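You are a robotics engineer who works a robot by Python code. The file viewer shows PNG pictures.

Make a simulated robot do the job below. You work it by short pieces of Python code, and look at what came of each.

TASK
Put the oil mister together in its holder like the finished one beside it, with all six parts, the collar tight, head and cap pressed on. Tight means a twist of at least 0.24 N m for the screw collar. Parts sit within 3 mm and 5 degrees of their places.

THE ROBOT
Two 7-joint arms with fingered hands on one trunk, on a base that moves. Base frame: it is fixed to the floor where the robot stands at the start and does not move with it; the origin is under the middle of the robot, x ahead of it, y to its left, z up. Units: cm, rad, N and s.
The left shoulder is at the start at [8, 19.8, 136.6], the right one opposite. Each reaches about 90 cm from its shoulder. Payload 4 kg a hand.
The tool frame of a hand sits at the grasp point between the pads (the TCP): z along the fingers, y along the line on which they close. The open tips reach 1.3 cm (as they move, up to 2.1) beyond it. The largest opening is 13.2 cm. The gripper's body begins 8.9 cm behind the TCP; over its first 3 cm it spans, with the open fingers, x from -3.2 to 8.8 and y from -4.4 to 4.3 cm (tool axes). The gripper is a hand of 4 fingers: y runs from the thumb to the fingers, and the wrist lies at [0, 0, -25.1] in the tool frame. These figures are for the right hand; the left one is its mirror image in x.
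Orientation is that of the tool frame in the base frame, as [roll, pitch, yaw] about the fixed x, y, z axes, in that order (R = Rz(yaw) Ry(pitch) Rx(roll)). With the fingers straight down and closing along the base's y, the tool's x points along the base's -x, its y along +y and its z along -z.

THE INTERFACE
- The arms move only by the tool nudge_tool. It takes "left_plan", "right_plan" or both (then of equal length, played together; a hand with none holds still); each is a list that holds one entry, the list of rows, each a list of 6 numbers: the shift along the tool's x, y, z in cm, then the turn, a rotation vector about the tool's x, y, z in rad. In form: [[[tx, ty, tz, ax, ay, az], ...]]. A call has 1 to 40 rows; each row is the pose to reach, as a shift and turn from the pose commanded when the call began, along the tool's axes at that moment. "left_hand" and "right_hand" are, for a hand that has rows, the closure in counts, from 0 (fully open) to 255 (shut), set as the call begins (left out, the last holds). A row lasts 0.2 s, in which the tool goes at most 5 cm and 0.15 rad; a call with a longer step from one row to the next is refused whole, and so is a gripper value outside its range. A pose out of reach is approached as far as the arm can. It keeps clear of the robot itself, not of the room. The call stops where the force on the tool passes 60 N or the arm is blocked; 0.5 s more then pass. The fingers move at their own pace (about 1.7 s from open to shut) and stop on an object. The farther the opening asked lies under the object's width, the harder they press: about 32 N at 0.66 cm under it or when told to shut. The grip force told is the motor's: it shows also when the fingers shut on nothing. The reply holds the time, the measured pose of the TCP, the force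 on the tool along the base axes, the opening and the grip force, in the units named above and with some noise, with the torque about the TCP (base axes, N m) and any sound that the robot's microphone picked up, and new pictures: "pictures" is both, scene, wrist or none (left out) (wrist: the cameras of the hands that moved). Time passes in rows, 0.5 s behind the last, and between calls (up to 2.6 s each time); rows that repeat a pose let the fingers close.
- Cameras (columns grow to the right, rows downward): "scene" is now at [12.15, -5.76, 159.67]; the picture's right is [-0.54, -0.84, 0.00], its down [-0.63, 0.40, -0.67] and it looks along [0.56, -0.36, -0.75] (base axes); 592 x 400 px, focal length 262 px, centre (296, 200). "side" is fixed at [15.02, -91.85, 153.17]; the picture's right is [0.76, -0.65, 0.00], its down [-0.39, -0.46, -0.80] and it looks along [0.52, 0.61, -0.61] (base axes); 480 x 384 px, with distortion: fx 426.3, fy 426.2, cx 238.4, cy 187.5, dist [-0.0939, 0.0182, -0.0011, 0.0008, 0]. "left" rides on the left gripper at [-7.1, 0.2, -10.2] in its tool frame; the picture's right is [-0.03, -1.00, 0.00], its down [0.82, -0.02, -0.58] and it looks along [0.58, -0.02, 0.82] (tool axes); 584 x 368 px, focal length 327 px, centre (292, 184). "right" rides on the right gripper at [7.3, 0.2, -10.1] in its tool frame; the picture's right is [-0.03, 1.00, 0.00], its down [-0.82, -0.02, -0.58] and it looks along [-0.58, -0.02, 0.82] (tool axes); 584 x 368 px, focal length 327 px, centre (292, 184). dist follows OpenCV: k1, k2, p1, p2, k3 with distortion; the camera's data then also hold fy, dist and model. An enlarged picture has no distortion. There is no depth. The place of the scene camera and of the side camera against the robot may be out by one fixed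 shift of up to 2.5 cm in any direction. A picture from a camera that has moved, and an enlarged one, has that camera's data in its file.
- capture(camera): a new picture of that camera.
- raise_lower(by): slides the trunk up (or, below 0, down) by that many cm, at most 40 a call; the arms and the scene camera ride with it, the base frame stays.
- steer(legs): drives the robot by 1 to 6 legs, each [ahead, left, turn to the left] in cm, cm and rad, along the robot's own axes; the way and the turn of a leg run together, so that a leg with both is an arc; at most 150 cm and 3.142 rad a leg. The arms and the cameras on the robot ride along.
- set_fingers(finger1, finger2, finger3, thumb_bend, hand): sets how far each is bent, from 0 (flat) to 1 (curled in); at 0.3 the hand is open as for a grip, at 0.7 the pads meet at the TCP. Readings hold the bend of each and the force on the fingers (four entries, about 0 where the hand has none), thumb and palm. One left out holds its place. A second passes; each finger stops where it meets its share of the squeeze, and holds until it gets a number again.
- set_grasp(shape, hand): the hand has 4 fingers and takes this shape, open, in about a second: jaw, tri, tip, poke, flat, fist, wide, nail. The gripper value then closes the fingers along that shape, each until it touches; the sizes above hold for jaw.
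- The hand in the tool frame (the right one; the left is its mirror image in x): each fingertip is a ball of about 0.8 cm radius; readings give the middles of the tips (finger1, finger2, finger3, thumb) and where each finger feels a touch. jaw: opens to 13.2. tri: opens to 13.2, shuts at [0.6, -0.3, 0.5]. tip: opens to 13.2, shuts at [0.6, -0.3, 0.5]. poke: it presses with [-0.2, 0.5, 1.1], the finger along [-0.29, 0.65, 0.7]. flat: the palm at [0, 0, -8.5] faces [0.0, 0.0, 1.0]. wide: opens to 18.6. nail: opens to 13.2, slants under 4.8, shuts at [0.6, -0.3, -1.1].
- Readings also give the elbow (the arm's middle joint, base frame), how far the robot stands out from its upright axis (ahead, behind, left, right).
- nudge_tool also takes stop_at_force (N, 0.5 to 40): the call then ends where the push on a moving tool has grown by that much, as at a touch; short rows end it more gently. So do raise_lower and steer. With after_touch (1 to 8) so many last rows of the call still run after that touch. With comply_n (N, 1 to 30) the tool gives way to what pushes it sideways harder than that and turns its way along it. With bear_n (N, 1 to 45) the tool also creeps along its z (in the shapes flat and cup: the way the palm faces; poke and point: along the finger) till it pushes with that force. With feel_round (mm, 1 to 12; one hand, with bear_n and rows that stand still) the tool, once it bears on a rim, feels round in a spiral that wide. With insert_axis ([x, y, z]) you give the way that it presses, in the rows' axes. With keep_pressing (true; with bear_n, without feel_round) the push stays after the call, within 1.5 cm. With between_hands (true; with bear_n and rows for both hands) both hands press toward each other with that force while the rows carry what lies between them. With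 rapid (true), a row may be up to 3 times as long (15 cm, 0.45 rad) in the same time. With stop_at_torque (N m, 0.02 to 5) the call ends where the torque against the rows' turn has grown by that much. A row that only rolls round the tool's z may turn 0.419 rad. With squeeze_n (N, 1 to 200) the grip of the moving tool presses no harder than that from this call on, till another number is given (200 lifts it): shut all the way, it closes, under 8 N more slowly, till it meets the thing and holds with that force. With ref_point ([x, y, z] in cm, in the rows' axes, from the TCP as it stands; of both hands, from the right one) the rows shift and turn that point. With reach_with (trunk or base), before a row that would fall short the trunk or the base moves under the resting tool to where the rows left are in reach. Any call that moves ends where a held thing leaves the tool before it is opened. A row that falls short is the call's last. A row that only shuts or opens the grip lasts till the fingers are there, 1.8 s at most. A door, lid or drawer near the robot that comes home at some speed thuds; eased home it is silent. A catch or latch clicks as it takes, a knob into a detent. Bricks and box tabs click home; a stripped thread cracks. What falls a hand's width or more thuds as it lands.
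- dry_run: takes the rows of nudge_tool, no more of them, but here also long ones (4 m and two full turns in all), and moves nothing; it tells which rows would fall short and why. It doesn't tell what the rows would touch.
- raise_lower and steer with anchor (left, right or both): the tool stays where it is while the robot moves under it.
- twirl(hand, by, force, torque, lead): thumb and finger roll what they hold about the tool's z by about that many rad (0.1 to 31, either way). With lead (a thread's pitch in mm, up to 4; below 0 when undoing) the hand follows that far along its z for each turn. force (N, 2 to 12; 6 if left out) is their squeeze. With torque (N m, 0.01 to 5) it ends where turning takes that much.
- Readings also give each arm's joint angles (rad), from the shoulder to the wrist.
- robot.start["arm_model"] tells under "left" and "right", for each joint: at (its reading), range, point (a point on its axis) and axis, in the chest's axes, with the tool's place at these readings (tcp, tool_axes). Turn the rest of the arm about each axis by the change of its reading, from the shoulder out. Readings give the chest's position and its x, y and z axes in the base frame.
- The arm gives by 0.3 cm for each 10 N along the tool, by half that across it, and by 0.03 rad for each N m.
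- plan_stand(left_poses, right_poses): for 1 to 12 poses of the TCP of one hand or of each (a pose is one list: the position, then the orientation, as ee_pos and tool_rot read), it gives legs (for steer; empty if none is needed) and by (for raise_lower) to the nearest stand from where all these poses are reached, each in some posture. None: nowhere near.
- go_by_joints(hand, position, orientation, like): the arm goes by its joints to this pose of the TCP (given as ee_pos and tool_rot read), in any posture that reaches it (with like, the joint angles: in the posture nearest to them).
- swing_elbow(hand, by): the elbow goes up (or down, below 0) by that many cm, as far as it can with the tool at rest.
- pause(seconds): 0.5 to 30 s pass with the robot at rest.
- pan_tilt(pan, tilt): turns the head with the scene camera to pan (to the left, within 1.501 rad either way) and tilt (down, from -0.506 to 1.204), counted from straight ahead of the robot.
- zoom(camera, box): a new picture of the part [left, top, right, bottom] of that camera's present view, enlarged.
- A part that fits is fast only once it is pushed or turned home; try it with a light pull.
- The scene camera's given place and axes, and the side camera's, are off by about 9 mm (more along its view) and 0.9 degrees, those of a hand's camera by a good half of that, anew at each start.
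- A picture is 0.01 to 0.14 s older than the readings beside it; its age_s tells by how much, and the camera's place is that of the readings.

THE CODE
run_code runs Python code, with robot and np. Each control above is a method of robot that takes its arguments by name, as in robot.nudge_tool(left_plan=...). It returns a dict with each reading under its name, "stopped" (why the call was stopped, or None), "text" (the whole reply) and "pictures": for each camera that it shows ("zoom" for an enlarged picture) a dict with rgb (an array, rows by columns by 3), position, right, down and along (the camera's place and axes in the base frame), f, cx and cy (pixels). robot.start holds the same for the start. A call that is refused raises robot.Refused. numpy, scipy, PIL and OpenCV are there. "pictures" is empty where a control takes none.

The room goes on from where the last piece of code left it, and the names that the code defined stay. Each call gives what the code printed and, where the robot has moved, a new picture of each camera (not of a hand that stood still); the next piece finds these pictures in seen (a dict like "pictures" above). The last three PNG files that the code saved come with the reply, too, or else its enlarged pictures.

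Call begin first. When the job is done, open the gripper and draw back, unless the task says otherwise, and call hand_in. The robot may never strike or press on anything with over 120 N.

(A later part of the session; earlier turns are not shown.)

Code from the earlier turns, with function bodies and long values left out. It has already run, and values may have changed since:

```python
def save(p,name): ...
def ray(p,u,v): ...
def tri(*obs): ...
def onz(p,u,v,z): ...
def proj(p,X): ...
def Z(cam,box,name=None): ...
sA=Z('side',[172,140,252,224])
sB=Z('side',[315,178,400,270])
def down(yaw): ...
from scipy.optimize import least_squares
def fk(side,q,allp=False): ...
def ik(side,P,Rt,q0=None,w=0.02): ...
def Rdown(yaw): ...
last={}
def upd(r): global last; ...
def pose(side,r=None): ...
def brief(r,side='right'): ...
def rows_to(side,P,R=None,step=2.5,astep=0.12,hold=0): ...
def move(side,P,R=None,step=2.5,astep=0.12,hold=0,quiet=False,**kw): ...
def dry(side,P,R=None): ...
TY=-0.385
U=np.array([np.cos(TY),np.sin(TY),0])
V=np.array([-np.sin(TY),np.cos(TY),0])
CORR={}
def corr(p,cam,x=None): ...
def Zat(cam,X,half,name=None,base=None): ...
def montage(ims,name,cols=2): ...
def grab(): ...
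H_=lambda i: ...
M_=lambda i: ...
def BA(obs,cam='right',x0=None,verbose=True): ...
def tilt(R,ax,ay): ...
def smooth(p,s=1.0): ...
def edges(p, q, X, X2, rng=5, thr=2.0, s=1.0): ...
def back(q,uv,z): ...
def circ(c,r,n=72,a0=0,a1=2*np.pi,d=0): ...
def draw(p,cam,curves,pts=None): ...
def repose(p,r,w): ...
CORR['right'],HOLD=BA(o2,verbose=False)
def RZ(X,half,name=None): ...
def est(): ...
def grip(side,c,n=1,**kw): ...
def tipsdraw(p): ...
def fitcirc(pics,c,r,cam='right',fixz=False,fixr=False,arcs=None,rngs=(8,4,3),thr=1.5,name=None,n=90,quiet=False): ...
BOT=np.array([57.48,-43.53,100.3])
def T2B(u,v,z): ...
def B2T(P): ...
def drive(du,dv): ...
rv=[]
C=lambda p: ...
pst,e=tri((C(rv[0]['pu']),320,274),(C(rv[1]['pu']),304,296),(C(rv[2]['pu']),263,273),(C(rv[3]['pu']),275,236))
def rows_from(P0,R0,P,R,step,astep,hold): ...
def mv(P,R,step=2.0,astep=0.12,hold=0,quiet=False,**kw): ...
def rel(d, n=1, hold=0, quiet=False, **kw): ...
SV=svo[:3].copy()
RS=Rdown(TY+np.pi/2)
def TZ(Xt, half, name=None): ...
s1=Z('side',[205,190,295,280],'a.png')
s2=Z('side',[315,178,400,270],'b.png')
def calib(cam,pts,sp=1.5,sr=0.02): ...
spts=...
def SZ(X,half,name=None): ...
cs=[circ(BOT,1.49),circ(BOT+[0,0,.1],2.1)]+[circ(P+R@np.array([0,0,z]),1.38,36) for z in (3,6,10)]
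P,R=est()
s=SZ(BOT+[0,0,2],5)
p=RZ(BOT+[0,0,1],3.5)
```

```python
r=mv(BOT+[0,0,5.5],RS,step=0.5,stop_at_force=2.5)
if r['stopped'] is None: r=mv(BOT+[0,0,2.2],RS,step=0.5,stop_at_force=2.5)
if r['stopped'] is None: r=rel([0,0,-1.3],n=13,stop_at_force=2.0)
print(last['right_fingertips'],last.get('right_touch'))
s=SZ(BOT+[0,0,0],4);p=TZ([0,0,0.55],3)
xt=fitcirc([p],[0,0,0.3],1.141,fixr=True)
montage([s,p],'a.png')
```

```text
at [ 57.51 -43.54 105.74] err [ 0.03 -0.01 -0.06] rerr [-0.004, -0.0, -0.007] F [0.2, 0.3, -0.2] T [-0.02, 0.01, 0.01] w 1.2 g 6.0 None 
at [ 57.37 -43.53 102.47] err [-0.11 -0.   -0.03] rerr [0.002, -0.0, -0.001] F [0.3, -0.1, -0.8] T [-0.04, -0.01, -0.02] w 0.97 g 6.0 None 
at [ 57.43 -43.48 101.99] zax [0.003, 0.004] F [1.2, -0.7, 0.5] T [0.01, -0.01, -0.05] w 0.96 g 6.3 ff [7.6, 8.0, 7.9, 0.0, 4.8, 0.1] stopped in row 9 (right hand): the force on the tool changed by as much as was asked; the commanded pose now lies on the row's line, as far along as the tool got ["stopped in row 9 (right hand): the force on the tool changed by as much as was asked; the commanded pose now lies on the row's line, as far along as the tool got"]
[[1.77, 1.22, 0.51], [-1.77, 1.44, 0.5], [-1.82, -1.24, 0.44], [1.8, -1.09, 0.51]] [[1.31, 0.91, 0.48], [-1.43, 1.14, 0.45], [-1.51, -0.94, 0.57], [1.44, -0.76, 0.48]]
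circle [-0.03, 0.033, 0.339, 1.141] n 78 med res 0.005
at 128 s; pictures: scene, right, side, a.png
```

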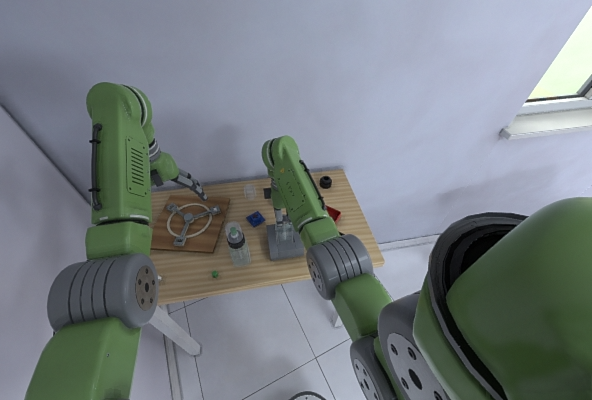

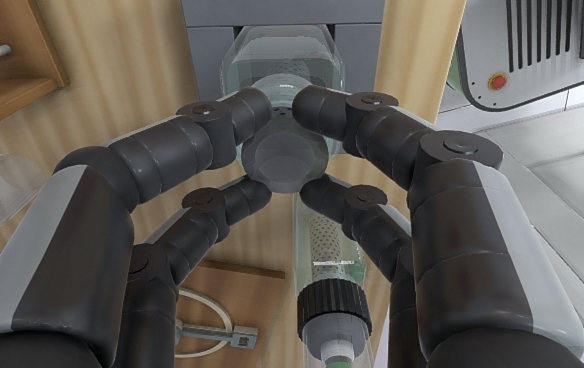

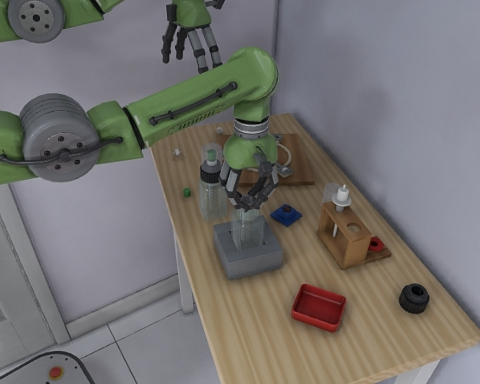

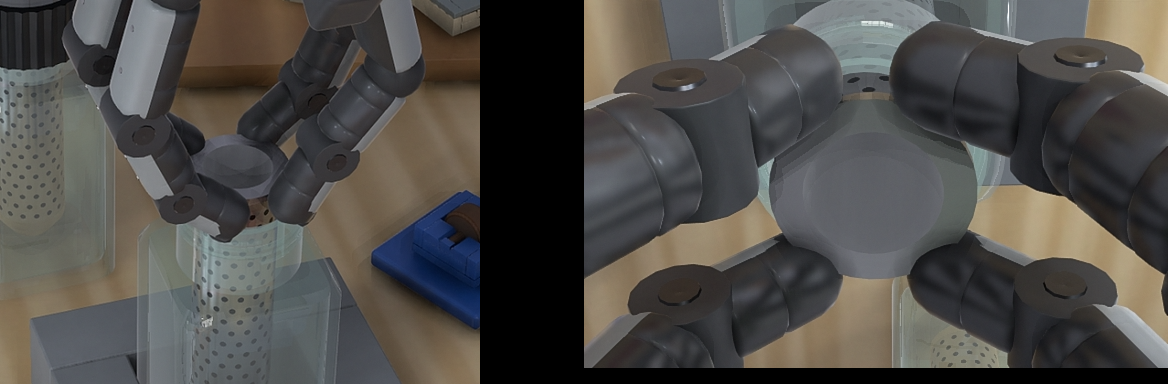

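```python
rel([0,0,0.08])
r=grip('right',185,n=5)
mv(BOT+[0,0,5],RS,step=1)
p=RZ(BOT,3);x1=fitcirc([p],BOT+[0,0,0.2],1.141,fixr=True);x2=fitcirc([p],x1[:3],1.695,fixr=True)
s=SZ(BOT+[0,0,0],3)
montage([s,p],'a.png')
```

```text
at [ 57.43 -43.45 101.9 ] zax [0.001, 0.002] F [0.2, -0.9, 0.0] T [0.0, -0.03, 0.01] w 0.96 g 5.8 ff [7.5, 7.7, 6.5, 0.1, 5.1, 0.1] None 
right P [ 57.35 -43.45 101.87] yaw 1.186 zax [0.002, 0.0, -1.0] F [0.1, 0.1, -0.9] T [-0.01, 0.0, 0.05] w 3.69 g 0.0 stop None
    ["right joints allow a turn about the tool's z of: [4.014, -2.443]"]
   tips [[1.9, 2.59, 0.49], [-1.81, 2.69, 0.54], [-1.86, -2.67, 0.55], [1.83, -2.67, 0.49]] ff [0.1, 0.0, 0.0, 0.0, 0.0, 0.0]
at [ 57.58 -43.63 105.45] err [ 0.1  -0.1   0.15] rerr [0.001, -0.002, -0.001] F [-0.5, 0.5, 0.1] T [0.02, 0.0, -0.04] w 3.69 g 0.1 None 
circle [57.509, -43.527, 100.504, 1.141] n 81 med res 0.003
circle [57.456, -43.624, 100.673, 1.695] n 88 med res 0.011
at 132 s; pictures: scene, right, side, a.png
```

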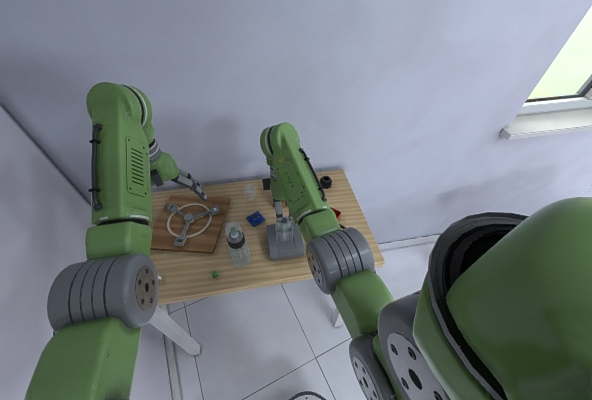

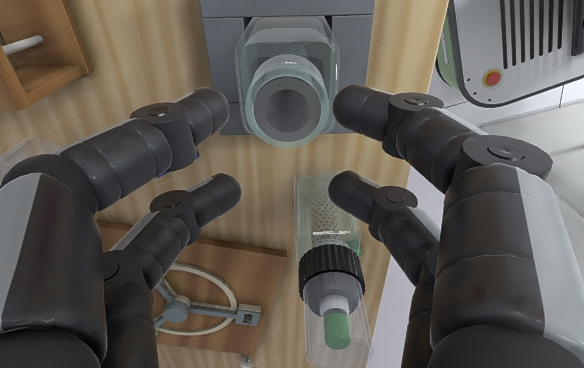

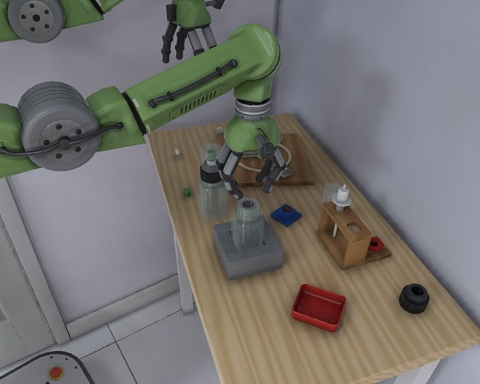

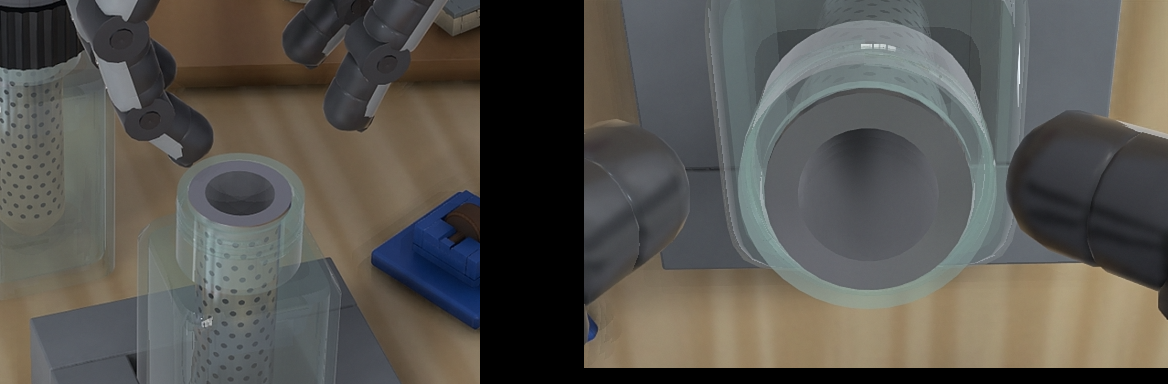

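```python
FIN=np.array([60.4,-28.2,100.])
ps=[p];fv=[]
fv.append(dict(a=RZ(FIN+[0,0,1],5)))
mv(BOT+[0,0,9.5],RS)
for yaw,P in [(TY,BOT+[0,0,9.5]),(TY-1.2,BOT+[0,0,9.5])]:
    mv(P,Rdown(yaw));ps.append(RZ(BOT,3))
x1=fitcirc(ps,[57.5,-43.53,100.5],1.141,name='c.png')
mv(BOT+[0,0,10],Rdown(TY))
for yaw,P in [(TY,FIN-7*U+[0,0,11]),(TY+1.2,FIN-6*V-2*U+[0,0,11])]:
    mv(P,Rdown(yaw));fv.append(dict(a=RZ(FIN+[0,0,1],5)))
s=SZ(FIN+[0,0,1],5)
montage([v['a'] for v in fv]+[s],'a.png')
```

```text
at [ 57.39 -43.5  109.79] err [-0.09  0.03 -0.01] rerr [0.002, -0.002, -0.001] F [0.1, -0.9, -0.3] T [-0.01, 0.05, 0.0] w 3.69 g 0.0 None 
at [ 57.49 -43.48 109.65] err [ 0.01  0.05 -0.15] rerr [0.001, 0.005, 0.003] F [-0.8, -0.7, -0.5] T [-0.03, -0.03, 0.01] w 3.69 g 0.1 None 
at [ 57.54 -43.52 109.89] err [0.06 0.01 0.09] rerr [-0.003, -0.001, -0.003] F [0.6, 0.6, -0.1] T [-0.01, -0.01, 0.01] w 3.69 g 0.1 None 
circle [57.521, -43.448, 100.286, 1.148] n 261 med res 0.010
at [ 57.34 -43.67 110.26] err [-0.14 -0.14 -0.04] rerr [0.004, -0.001, 0.008] F [1.0, -0.3, 0.1] T [-0.03, 0.01, -0.02] w 3.69 g 0.0 None 
at [ 54.13 -25.58 110.91] err [ 0.22 -0.01 -0.09] rerr [-0.007, 0.002, -0.003] F [0.5, -0.3, 0.5] T [-0.01, 0.01, 0.01] w 3.71 g 0.0 None 
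at [ 56.27 -32.91 111.07] err [-0.02  0.1   0.07] rerr [0.007, -0.001, 0.002] F [0.1, 0.1, -0.4] T [-0.01, 0.01, 0.0] w 3.71 g 0.1 None
at 147 s; pictures: scene, right, side, c.png, a.png
```

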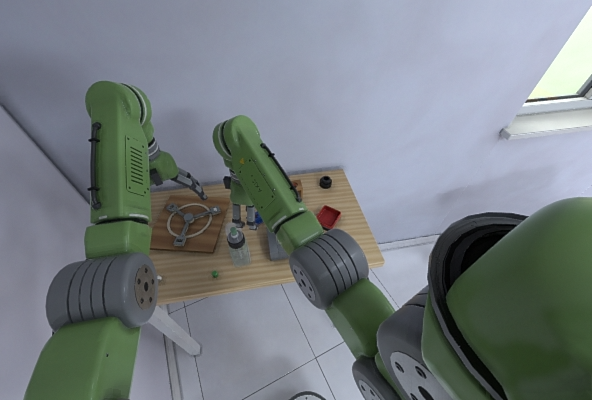

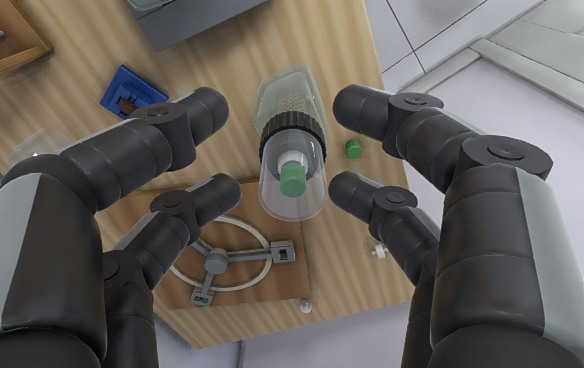

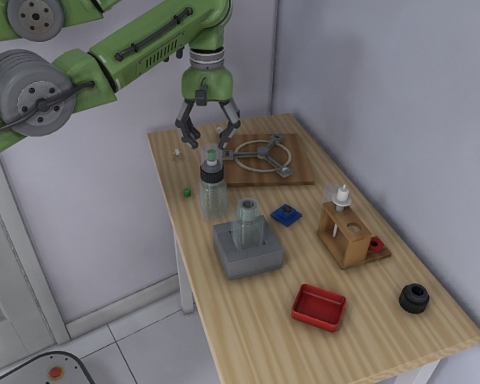

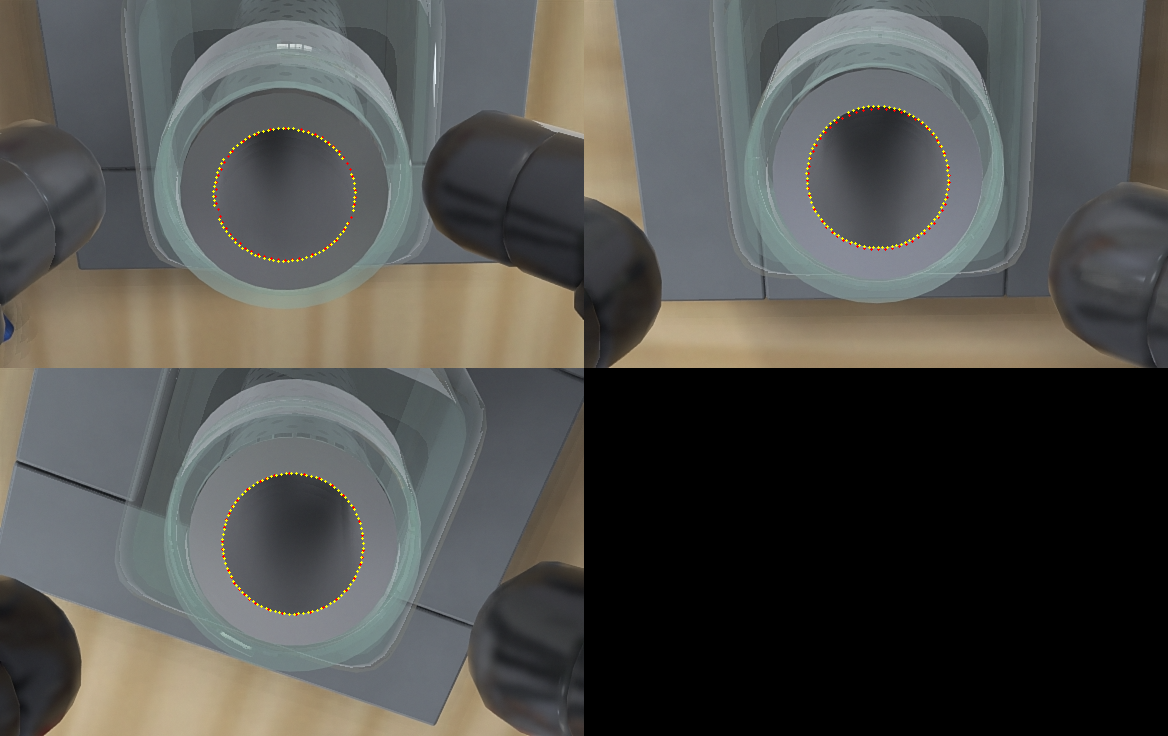

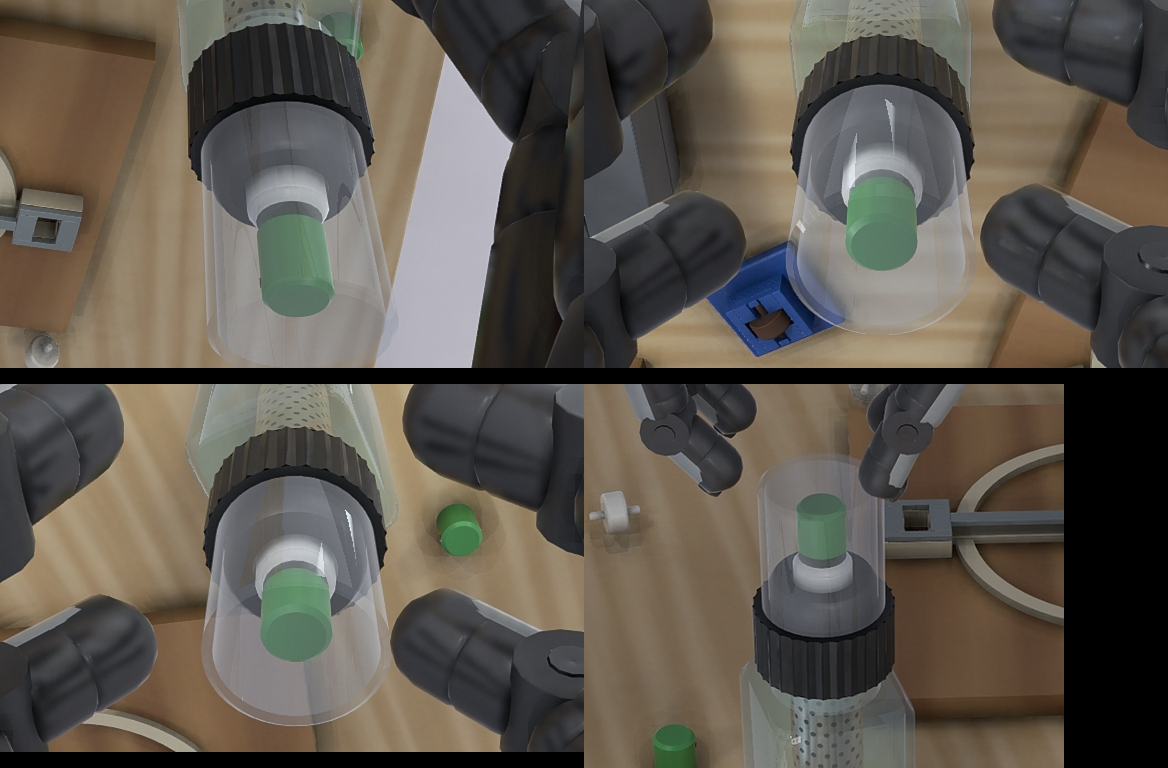

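```python
F=[v['a'] for v in fv];s['cam']='side';Fs=s
c,e=tri((C(F[0]),297,292),(C(F[1]),297,243),(C(F[2]),297,252),(C(Fs),237,123));print(c,e)
fh=fitcirc(F,c,0.75,arcs=(-1.3,1.3),rngs=(6,4,3))
FX=fh[:2]
def prof(p,cxy,u,v,r,near=True):
    # height of a circle of radius r round the axis cxy whose near (far) point shows at u,v
    q=C(p);o,d=ray(q,u,v);h=d[:2]/np.linalg.norm(d[:2]);L=(np.array(cxy)-o[:2])@h+(-r if near else r)
    return o[2]+d[2]*L/np.linalg.norm(d[:2])
def rad(p,cxy,u,v):
    q=C(p);o,d=ray(q,u,v);h=d[:2]/np.linalg.norm(d[:2]);w=np.array(cxy)-o[:2];return h[0]*w[1]-h[1]*w[0]
print('collar r',rad(F[1],FX,208,160),rad(F[1],FX,390,160),'cap r',rad(F[1],FX,207,240),rad(F[1],FX,391,240),'head r',rad(F[1],FX,262,235),rad(F[1],FX,333,235),'white r',rad(F[1],FX,259,185),rad(F[1],FX,339,185))
print('collar bottom',prof(F[1],FX,297,37,2.65),prof(F[0],FX,278,22,2.65),prof(Fs,FX,240,315,2.65))
print('collar shoulder',prof(F[1],FX,297,76,2.65),prof(F[0],FX,280,93,2.65),prof(Fs,FX,240,259,2.65))
print('cap bottom',prof(F[1],FX,297,85,2.25),prof(F[0],FX,280,102,2.25),prof(Fs,FX,240,252,2.25))
print('cap top',prof(F[1],FX,297,334,2.2,False),prof(Fs,FX,237,71,2.2,False))
print('head bottom',prof(F[1],FX,297,178,.9),prof(F[0],FX,290,215,.9),prof(Fs,FX,238,181,.9))
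print('boss top',prof(F[1],FX,297,146,1.15),prof(F[0],FX,287,165,1.15),prof(Fs,FX,239,209,1.15))
```

```text
[ 60.5  -28.01 103.76] [0.07, 0.12, 0.07, 0.07]
circle [60.349, -28.008, 103.835, 0.839] n 161 med res 0.013
collar r 2.509268994869733 -2.5462389327925674 cap r 2.2186720131554765 -2.276107630935758 head r 0.8951070721387016 -0.8751782744191523 white r 1.0600374665866719 -1.1014633269818677
collar bottom 97.38432776511664 97.11495801955814 97.25195446578117
collar shoulder 99.92682365017669 99.69909853819382 99.75563897800671
cap bottom 99.65263545882954 99.67003493123852 99.78864296599782
cap top 104.67827369214368 104.76688793139368
head bottom 102.21024468926707 102.18503564884655 101.98519339073384
boss top 101.02507292371078 100.87260463748407 100.93370240929731
at 147 s; pictures: none, as the robot has not moved
```

```python
mv(T2B(67,-26,111),Rdown(TY),step=2.5)
r=drive(23,0)
GA=np.array([79.91,-60.325,88.25])
gv=[]
for (u,v,z,yaw) in [(96,-27,106,TY-1.3),(96,-24,106,TY+1.3)]:
    mv(T2B(u,v,z),Rdown(yaw));gv.append(dict(ga=RZ(GA,3.5),full=repose(robot.capture(camera='right')['pictures']['right'],last,.5)))
montage([v['ga'] for v in gv]+[v['full'] for v in gv],'a.png')
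s=SZ(GA,3,'b.png')
```

```text
at [ 52.35 -49.32 110.96] err [ 0.01 -0.06 -0.04] rerr [-0.002, -0.001, -0.007] F [0.7, 0.1, 0.1] T [-0.01, 0.04, -0.02] w 3.71 g 0.0 None 
right P [ 73.58 -57.87 110.87] yaw -0.392 zax [-0.002, -0.004, -1.0] F [-0.8, 1.0, -0.5] T [0.0, -0.03, 0.0] w 3.71 g 0.2 stop None
[21.87, -22.39, -0.002] [ 28.68 -12.54   0.  ] [22.53, -23.18, 142.4]
at [ 78.72 -60.99 106.04] err [-0.11  0.09  0.04] rerr [-0.002, 0.0, -0.001] F [0.9, -0.1, 0.1] T [0.02, -0.05, 0.02] w 3.71 g 0.1 None 
at [ 79.9  -58.21 106.18] err [-0.06  0.09  0.18] rerr [0.005, 0.001, 0.005] F [-0.4, 0.0, -0.9] T [-0.02, 0.0, 0.02] w 3.71 g 0.0 None
at 161 s; pictures: scene, right, left, side, a.png, b.png
```

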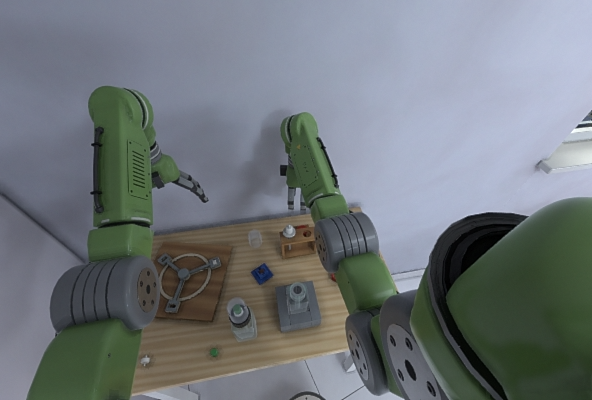

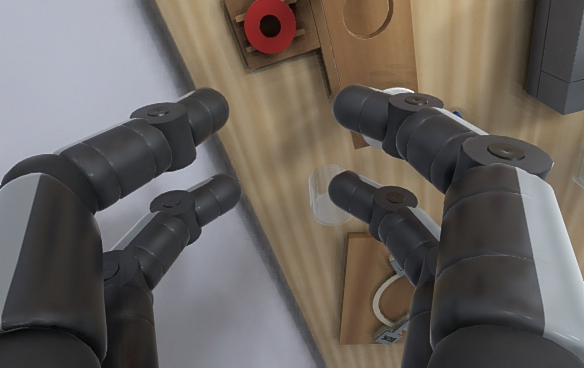

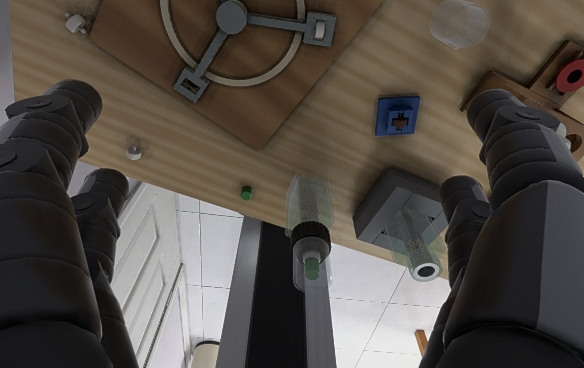

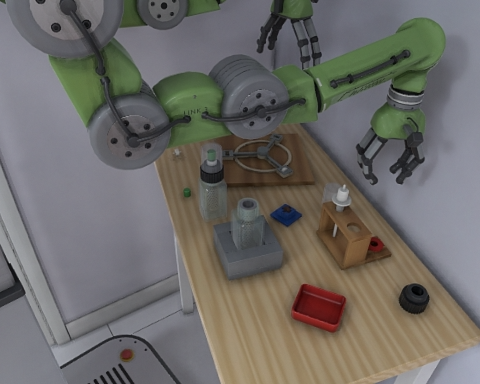

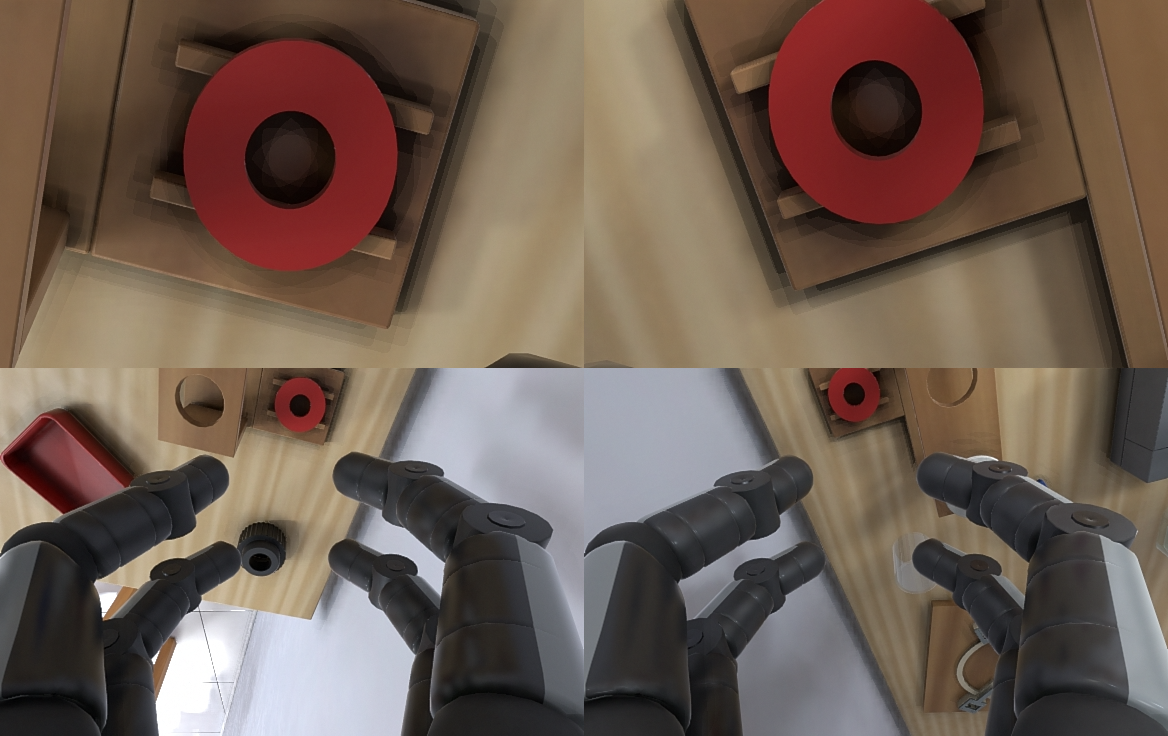

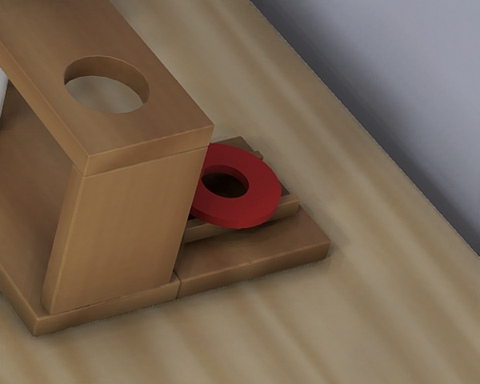

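```python
s['cam']='side'
G4=[rv[1]['ga'],rv[3]['ga'],gv[0]['ga'],gv[1]['ga']]
gao=fitcirc(G4,GA,2.04,arcs=(-1.5,1.5));gai=fitcirc(G4,GA,0.86,arcs=(1.6,2*np.pi-1.6))
gb=fitcirc(G4,GA-[0,0,.35],0.86,arcs=(-1.2,1.2),fixr=True,rngs=(4,3))
g2=fitcirc(G4[2:],GA,2.04,arcs=(-1.5,1.5))
c,e=tri((C(s),213,126),(C(gv[0]['full']),235,90));print('rack back corner',B2T(c),e)
c,e=tri((C(s),88,156),(C(gv[0]['full']),158,72));print('rack front corner',B2T(c),e)
for uv in [(433,112),(181,40),(395,239),(155,172)]: print('rail',B2T(onz(C(gv[0]['ga']),*uv,87.87))-B2T(gao[:3]))
print('table back edge',B2T(onz(C(gv[0]['full']),312,250,86.2)))
print('thickness',prof(s,gao[:2],238,221,2.04),prof(s,gao[:2],237,228,2.04))
```

```text
circle [79.889, -60.288, 88.383, 2.03] n 360 med res 0.009
circle [79.884, -60.292, 88.344, 0.857] n 352 med res 0.007
circle [79.914, -60.319, 87.935, 0.86] n 319 med res 0.012
circle [79.88, -60.28, 88.411, 2.027] n 180 med res 0.003
rack back corner [ 92.73 -28.86  94.86] [0.05, 0.05]
rack front corner [ 87.74 -28.9   94.9 ] [0.01, 0.01]
rail [ 2.42  1.39 -0.51]
rail [-2.46  1.41 -0.51]
rail [ 2.42 -0.99 -0.51]
rail [-2.47 -0.93 -0.51]
table back edge [105.1  -51.16  86.2 ]
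thickness 88.44944537586338 88.10651091960656
at 161 s; pictures: none, as the robot has not moved
```

```python
GA=np.array([79.885,-60.29,88.36]);RG=Rdown(TY)
mv(GA+[0,0,17],RG,right_hand=172)
dry('right',GA+[0,0,0.45],RG)
mv(GA+[0,0,9],RG,step=1.2,stop_at_force=4)
mv(GA+[0,0,3],RG,step=0.8,stop_at_force=4)
print(last['right_elbow'],last['right_joint angles'])
Z('side',[310,130,430,280],'a.png')
```

```text
at [ 79.92 -60.3  105.52] err [ 0.04 -0.01  0.16] rerr [-0.008, -0.004, -0.002] F [0.0, 0.6, 0.0] T [0.01, 0.0, -0.01] w 4.28 g 0.1 None 
every row is in reach
right fingertips at the last pose, as now bent (base frame): [[79.4, -56.9, 88.2], [82.7, -58.3, 88.2], [80.5, -63.6, 88.1], [77.1, -62.3, 88.2]]
at [ 79.88 -60.38  97.05] err [-0.01 -0.09 -0.31] rerr [0.004, 0.001, 0.001] F [0.4, -0.8, -0.1] T [0.0, -0.01, -0.01] w 4.28 g 0.1 None 
at [ 79.78 -60.19  91.46] err [-0.11  0.1   0.1 ] rerr [0.006, 0.003, 0.001] F [-0.5, -0.3, -0.1] T [0.01, -0.03, -0.03] w 4.28 g 0.1 None 
[50.99, -49.73, 119.79] [0.339, 0.426, 0.449, 0.709, 2.519, 1.93, 0.988]
at 171 s; pictures: scene, right, side, a.png
```

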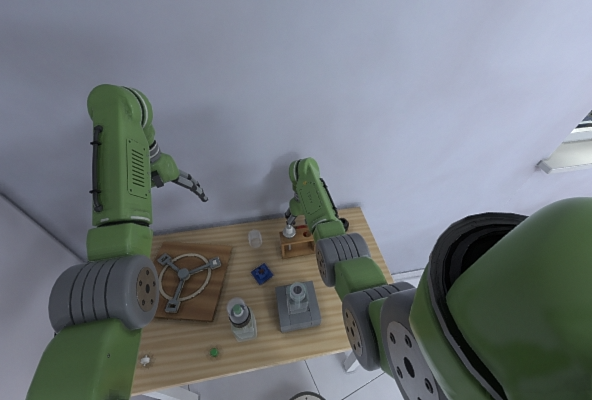

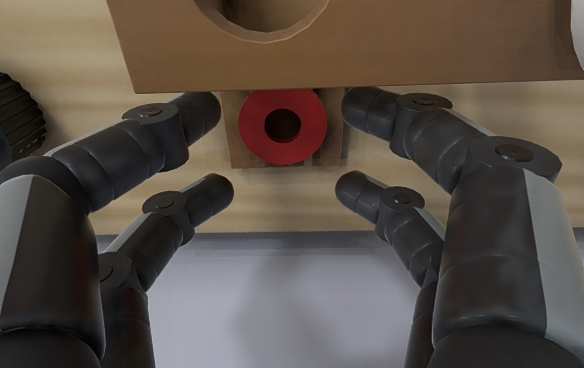

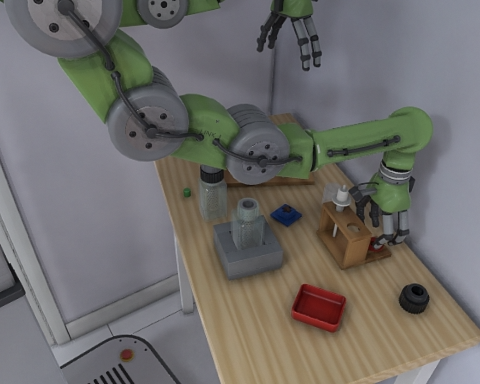

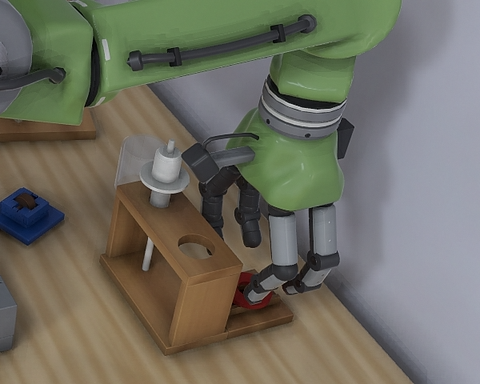

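```python
p=TZ([0,0,3.1],3);xt=fitcirc([p],[0,0,3.1],2.03,fixr=True,rngs=(12,6,3),name='b.png')
P,R=est();print('world',P+R@xt[:3],'z expected',P[2]-GA[2])
def trel(t,n=3,hold=1,a=(0,0,0),**kw):
    v=np.r_[t,a].astype(float)
    rows=[list(map(float,v*(i+1)/n)) for i in range(n)];rows+=[rows[-1]]*hold
    r=upd(robot.nudge_tool(right_plan=[rows],**kw));P1,R1=est()
    ex=[l for l in r['text'].split('\n') if not (l.startswith(('left_','right_','time','trunk travel','robot x','stands out','chest ','head pan','right joints allow','stopped in')))]
    print('at',P1,'zax',np.round(R1[:2,2],3).tolist(),'F',r['right_force'],'mF',r.get('right_mean force'),'T',r['right_wrist_torque'],'w',r['right_width'],'g',r['right_grip_force'],'ff',r['right_finger forces'],r['stopped'],ex or '')
    return r
```

```text
circle [-0.076, -0.104, 3.293, 2.03] n 72 med res 0.004
world [ 79.8  -60.3   88.17] z expected 3.0984405937000616
at 171 s; pictures: b.png
```

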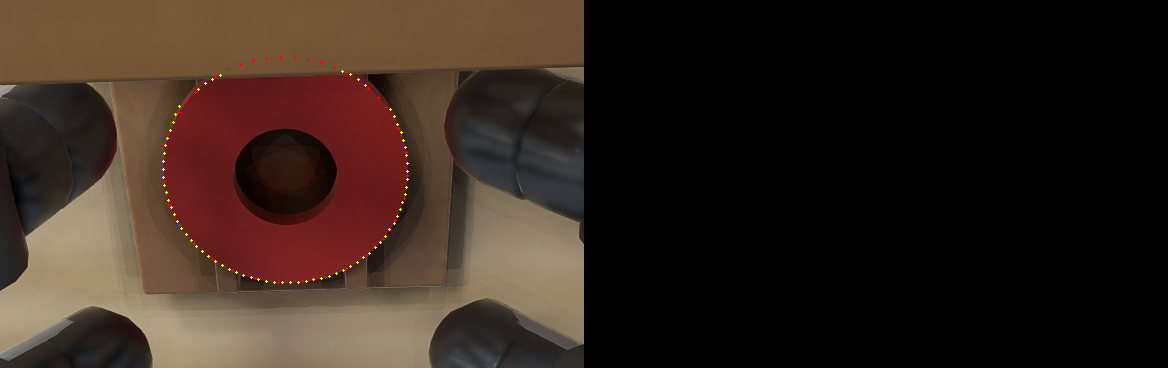

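```python
r=trel([-0.04,-0.10,2.75],n=8,stop_at_force=3)
s=SZ(GA,3)
if r['stopped'] is None:
    r=grip('right',255,n=8,squeeze_n=4)
    r=upd(robot.pause(seconds=1));print(r['right_fingertips'],r.get('right_touch'),r['right_finger forces'],r['right_mean force'])
s2_=SZ(GA,3)
montage([s,s2_,TZ([0,0,0.5],3)],'a.png')
```

```text
at [ 79.87 -60.39  88.73] zax [-0.001, 0.003] F [-0.8, -0.1, -0.3] mF None T [-0.01, -0.05, 0.04] w 4.28 g 0.0 ff [0.0, 0.0, 0.0, 0.0, 0.0, 0.0] None 
right P [ 80.02 -60.31  88.73] yaw -0.384 zax [0.0, 0.003, -1.0] F [-0.6, -0.3, 3.3] T [-0.03, -0.04, 0.05] w 2.14 g 3.9 stop None
    ["right joints allow a turn about the tool's z of: [1.92, -4.189]"]
   tips [[1.82, 1.87, 0.42], [-1.81, 1.97, 0.61], [-1.85, -1.77, 0.48], [1.89, -1.74, 0.55]] ff [3.3, 4.5, 4.8, 0.0, 3.5, 0.0]
[[1.82, 1.87, 0.42], [-1.81, 1.97, 0.61], [-1.85, -1.77, 0.48], [1.89, -1.74, 0.55]] [[1.41, 1.41, 0.44], [-1.63, 1.36, 0.81], [-1.59, -1.28, 0.73], [1.62, -1.34, 0.7]] [3.2, 4.4, 4.7, 0.0, 3.5, 0.0] [-0.15, -0.37, 3.2]
at 176 s; pictures: scene, right, side, a.png
```

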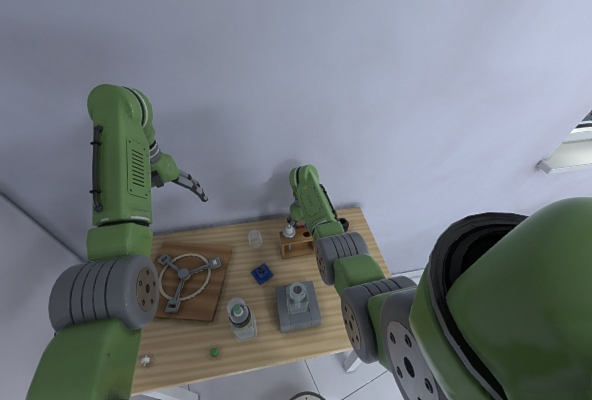

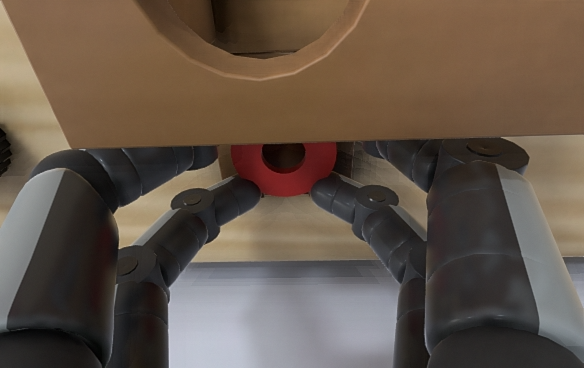

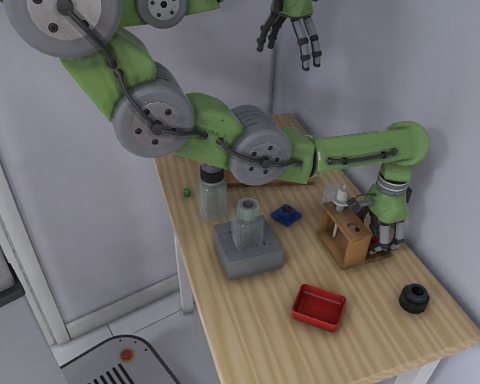

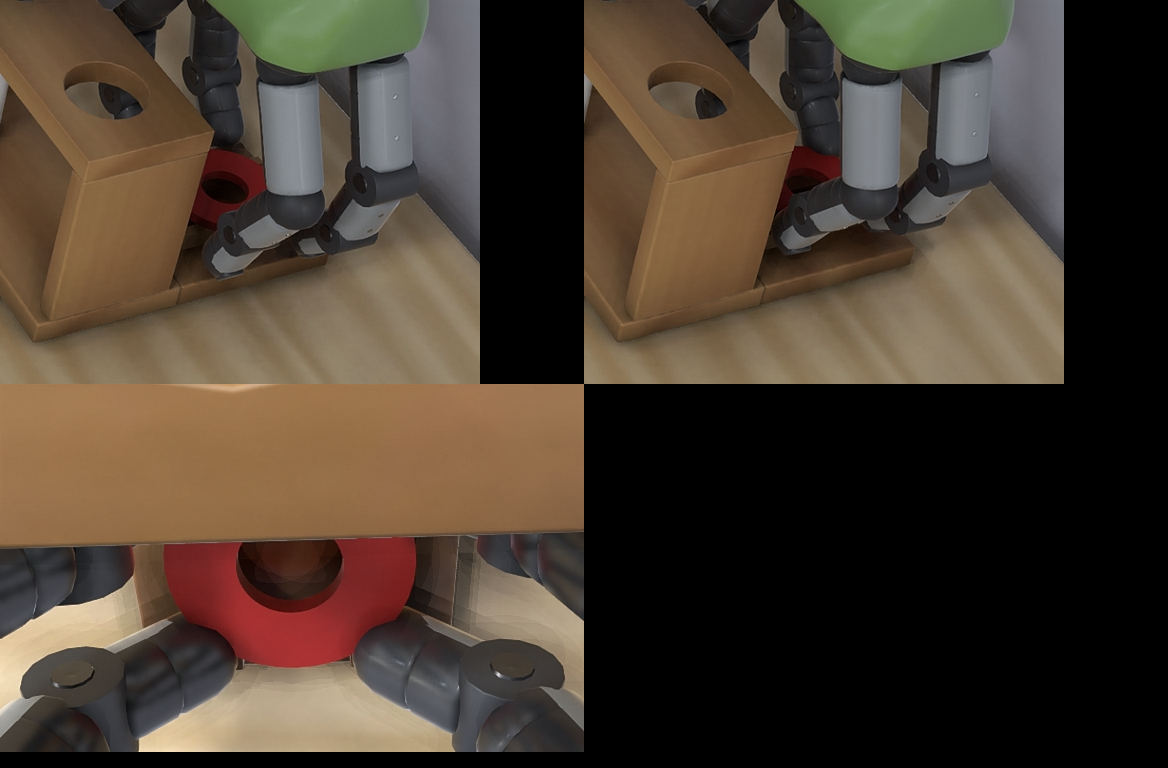

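```python
r=trel([0,0,-1.2],n=8);print(r['right_fingertips'],r.get('right_touch'))
a=TZ([0,0,0.5],3)
r=trel([0,0,-2.5],n=6);print(r['right_fingertips'],r.get('right_touch'))
p=TZ([0,0,0.5],3)
xt=fitcirc([p],[0,0,0.5],0.857,fixr=True,rngs=(12,6,3),arcs=(1.3,2*np.pi-1.3));xt=fitcirc([p],xt[:3],2.03,fixr=True,rngs=(8,4,3))
montage([a,draw(p,'right',[circ(xt[:3],2.03)]),SZ(GA+[0,0,3],3)],'a.png')
```

```text
at [ 79.8  -60.4   89.83] zax [-0.001, 0.004] F [0.2, 0.2, -0.3] mF None T [0.0, 0.0, 0.01] w 2.13 g 3.5 ff [3.5, 3.8, 4.1, 0.1, 3.0, 0.0] None 
[[1.76, 1.92, 0.49], [-1.83, 1.75, 0.53], [-1.82, -1.77, 0.44], [1.87, -1.73, 0.55]] [[1.35, 1.48, 0.5], [-1.41, 1.36, 0.49], [-1.45, -1.34, 0.57], [1.48, -1.32, 0.51]]
at [ 79.82 -60.36  92.38] zax [0.0, 0.003] F [-0.5, 0.1, 1.0] mF None T [-0.01, 0.01, -0.02] w 2.13 g 4.4 ff [3.4, 4.0, 4.1, 0.0, 3.0, 0.0] None 
[[1.76, 1.92, 0.49], [-1.83, 1.75, 0.53], [-1.82, -1.77, 0.44], [1.87, -1.73, 0.55]] [[1.49, 1.54, 0.51], [-1.37, 1.41, 0.56], [-1.37, -1.36, 0.44], [1.49, -1.28, 0.53]]
circle [0.06, 0.031, 0.551, 0.857] n 84 med res 0.004
circle [0.089, 0.033, 0.448, 2.03] n 71 med res 0.005
at 180 s; pictures: scene, right, side, a.png
```

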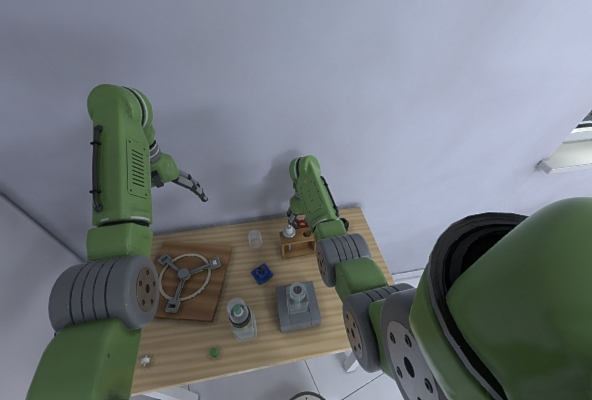

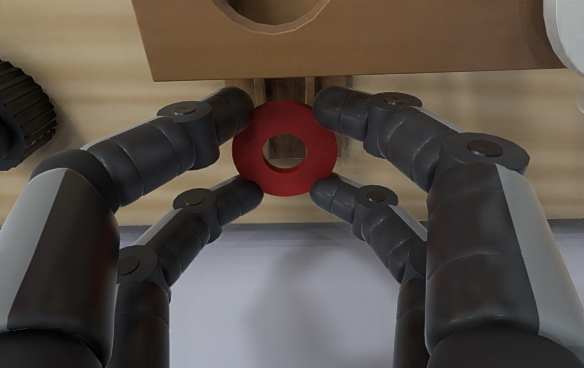

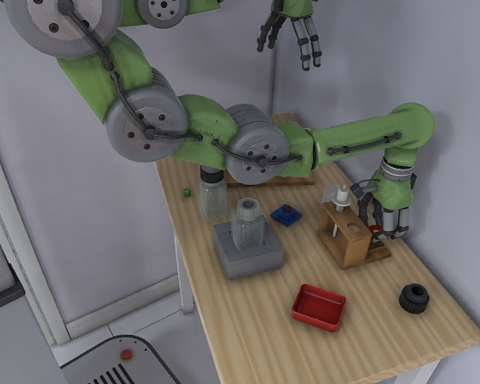

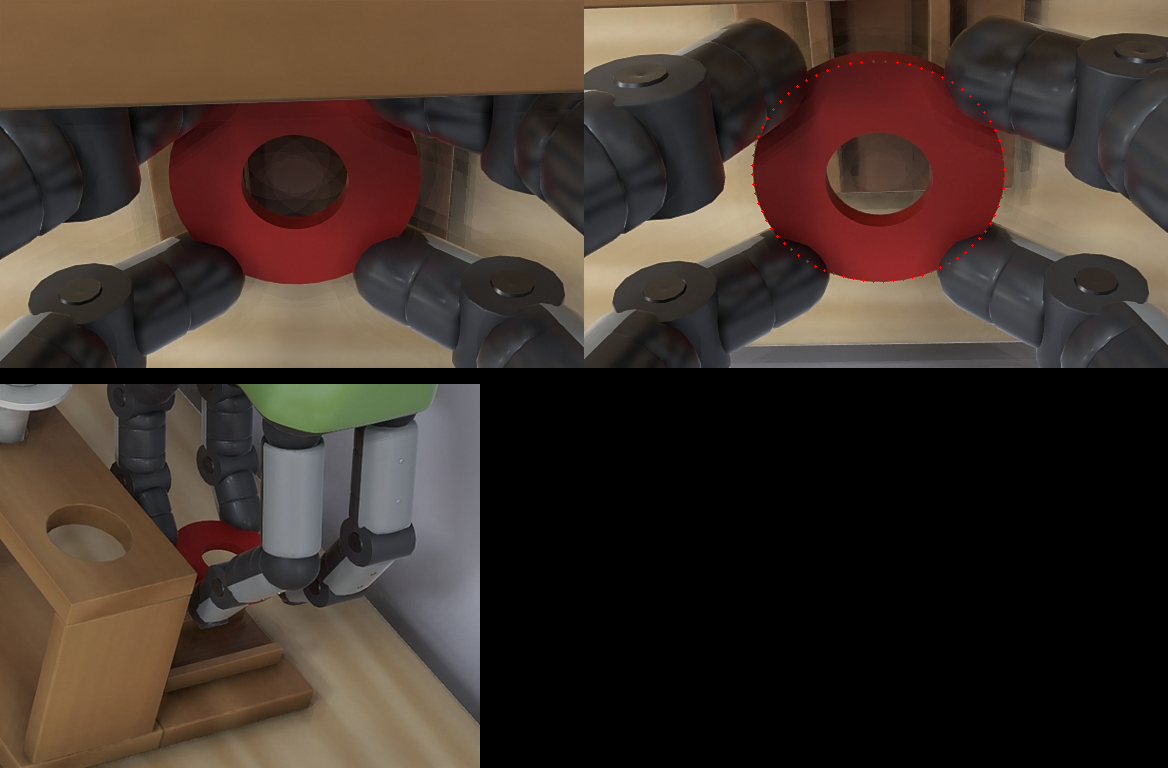

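```python
mv(np.r_[GA[:2],106],RG,step=1.2,stop_at_force=5)
mv(T2B(92.6,-26,106),RG,step=1.2)
r=drive(-23,0)
BOT=np.array([57.5,-43.5,100.45])
mv(BOT+[0,0,5.5],RG,step=1.2)
p=TZ([0,0,2.5],4.5)
xt=fitcirc([p],[0.06,0.03,0.45],2.03,fixr=True,rngs=(8,4,3))
P,R=est();bt=R.T@(BOT-P);print(bt)
montage([p,draw(p,'right',[circ(xt[:3],2.03),circ(bt,1.14),circ(bt,2.1)])],'a.png')
```

```text
at [ 79.92 -60.34 106.1 ] err [ 0.04 -0.05  0.1 ] rerr [0.004, 0.0, 0.001] F [0.1, -0.6, -0.1] T [-0.01, 0.04, 0.02] w 2.12 g 3.5 None 
at [ 76.06 -58.85 105.92] err [-0.    0.02 -0.08] rerr [-0.004, 0.002, 0.0] F [0.5, -0.4, 0.3] T [-0.01, 0.04, -0.01] w 1.97 g 4.3 None 
right P [ 54.46 -50.04 106.03] yaw -0.383 zax [-0.002, -0.005, -1.0] F [0.5, -0.4, 0.0] T [-0.02, 0.0, -0.05] w 1.97 g 4.0 stop None
[0.08, -14.19, 0.002] [  5.4  -13.12   0.  ] [0.6, -14.13, 143.3]
at [ 57.71 -43.51 106.17] err [ 0.21 -0.01  0.22] rerr [0.001, 0.002, 0.0] F [0.0, 0.3, 0.3] T [-0.01, 0.0, -0.01] w 1.97 g 4.4 None 
circle [0.086, 0.111, 0.483, 2.03] n 76 med res 0.015
[ 0.18 -0.07  5.72]
at 191 s; pictures: scene, right, left, side, a.png
```

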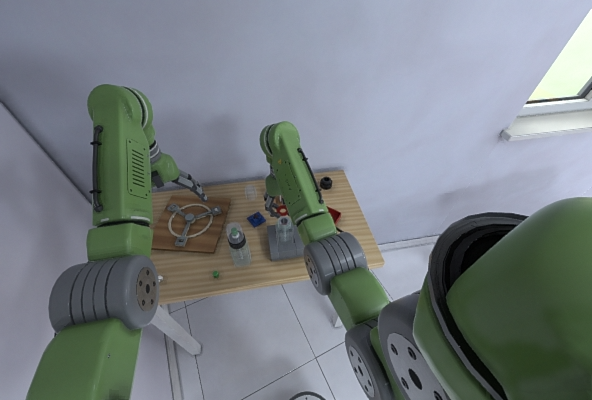

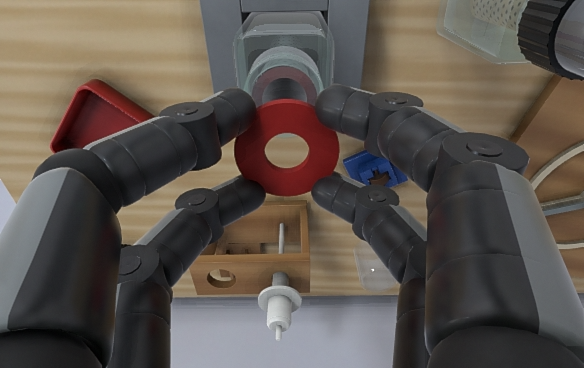

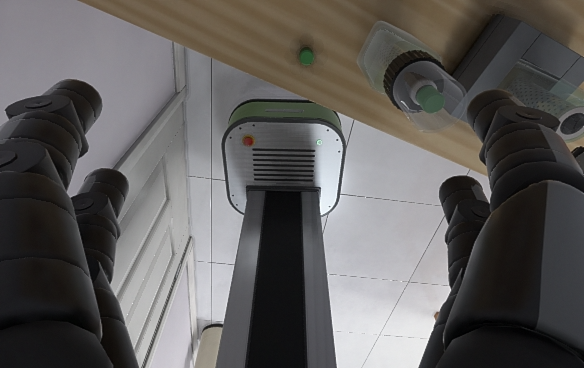

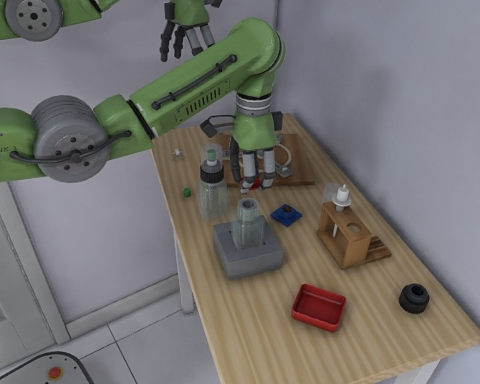

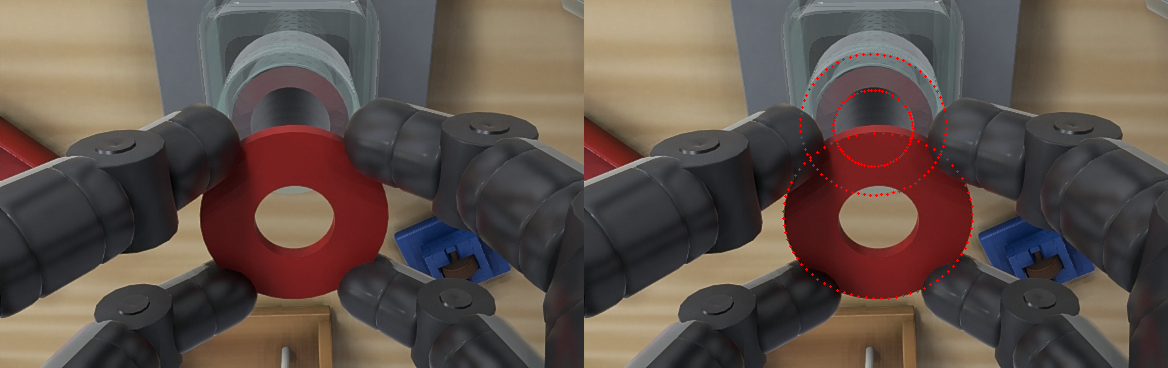

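```python
p1=TZ([0,0,5.7],2.5);p2=TZ([0,0,0.5],2.6)
b1=fitcirc([p1],bt,1.141,fixr=True,fixz=True,arcs=(1.7,2*np.pi-1.7))
b2=fitcirc([p1],b1[:3],1.141,fixr=True,arcs=(1.7,2*np.pi-1.7))
g1=fitcirc([p2],xt[:3],2.03,fixr=True,arcs=(-1.7,1.7));g2=fitcirc([p2],g1[:3],0.857,fixr=True,fixz=True,arcs=(1.5,2*np.pi-1.5))
print('bottle world',P+R@b1[:3])
d=b1[:3]-g2[:3];print(d)
r=trel([d[0]-0.03,d[1],3.5],n=6,stop_at_force=2.5)
P,R=est();bt=R.T@(BOT-P);print(bt)
p=TZ([0,0,1.2],3.2);s=SZ(BOT,3)
montage([draw(p1,'right',[circ(b1[:3],1.14)]),draw(p,'right',[circ(bt,1.14),circ(bt,2.1),circ(bt-[0,0,-2.3],2.1)]),p,s],'a.png')
```

```text
circle [0.256, -0.042, 5.718, 1.141] n 90 med res 0.003
circle [0.274, -0.041, 5.657, 1.141] n 90 med res 0.000
circle [0.032, 0.1, 0.533, 2.03] n 77 med res 0.005
circle [0.097, 0.123, 0.533, 0.857] n 87 med res 0.004
bottle world [ 57.44 -43.44 100.45]
[ 0.16 -0.16  5.19]
at [ 57.55 -43.68 102.67] zax [-0.001, 0.003] F [-0.6, -0.1, -0.2] mF None T [0.0, -0.02, 0.03] w 1.97 g 3.8 ff [3.8, 4.3, 4.5, 0.1, 4.0, 0.0] None 
[0.11 0.14 2.23]
at 193 s; pictures: scene, right, side, a.png
```

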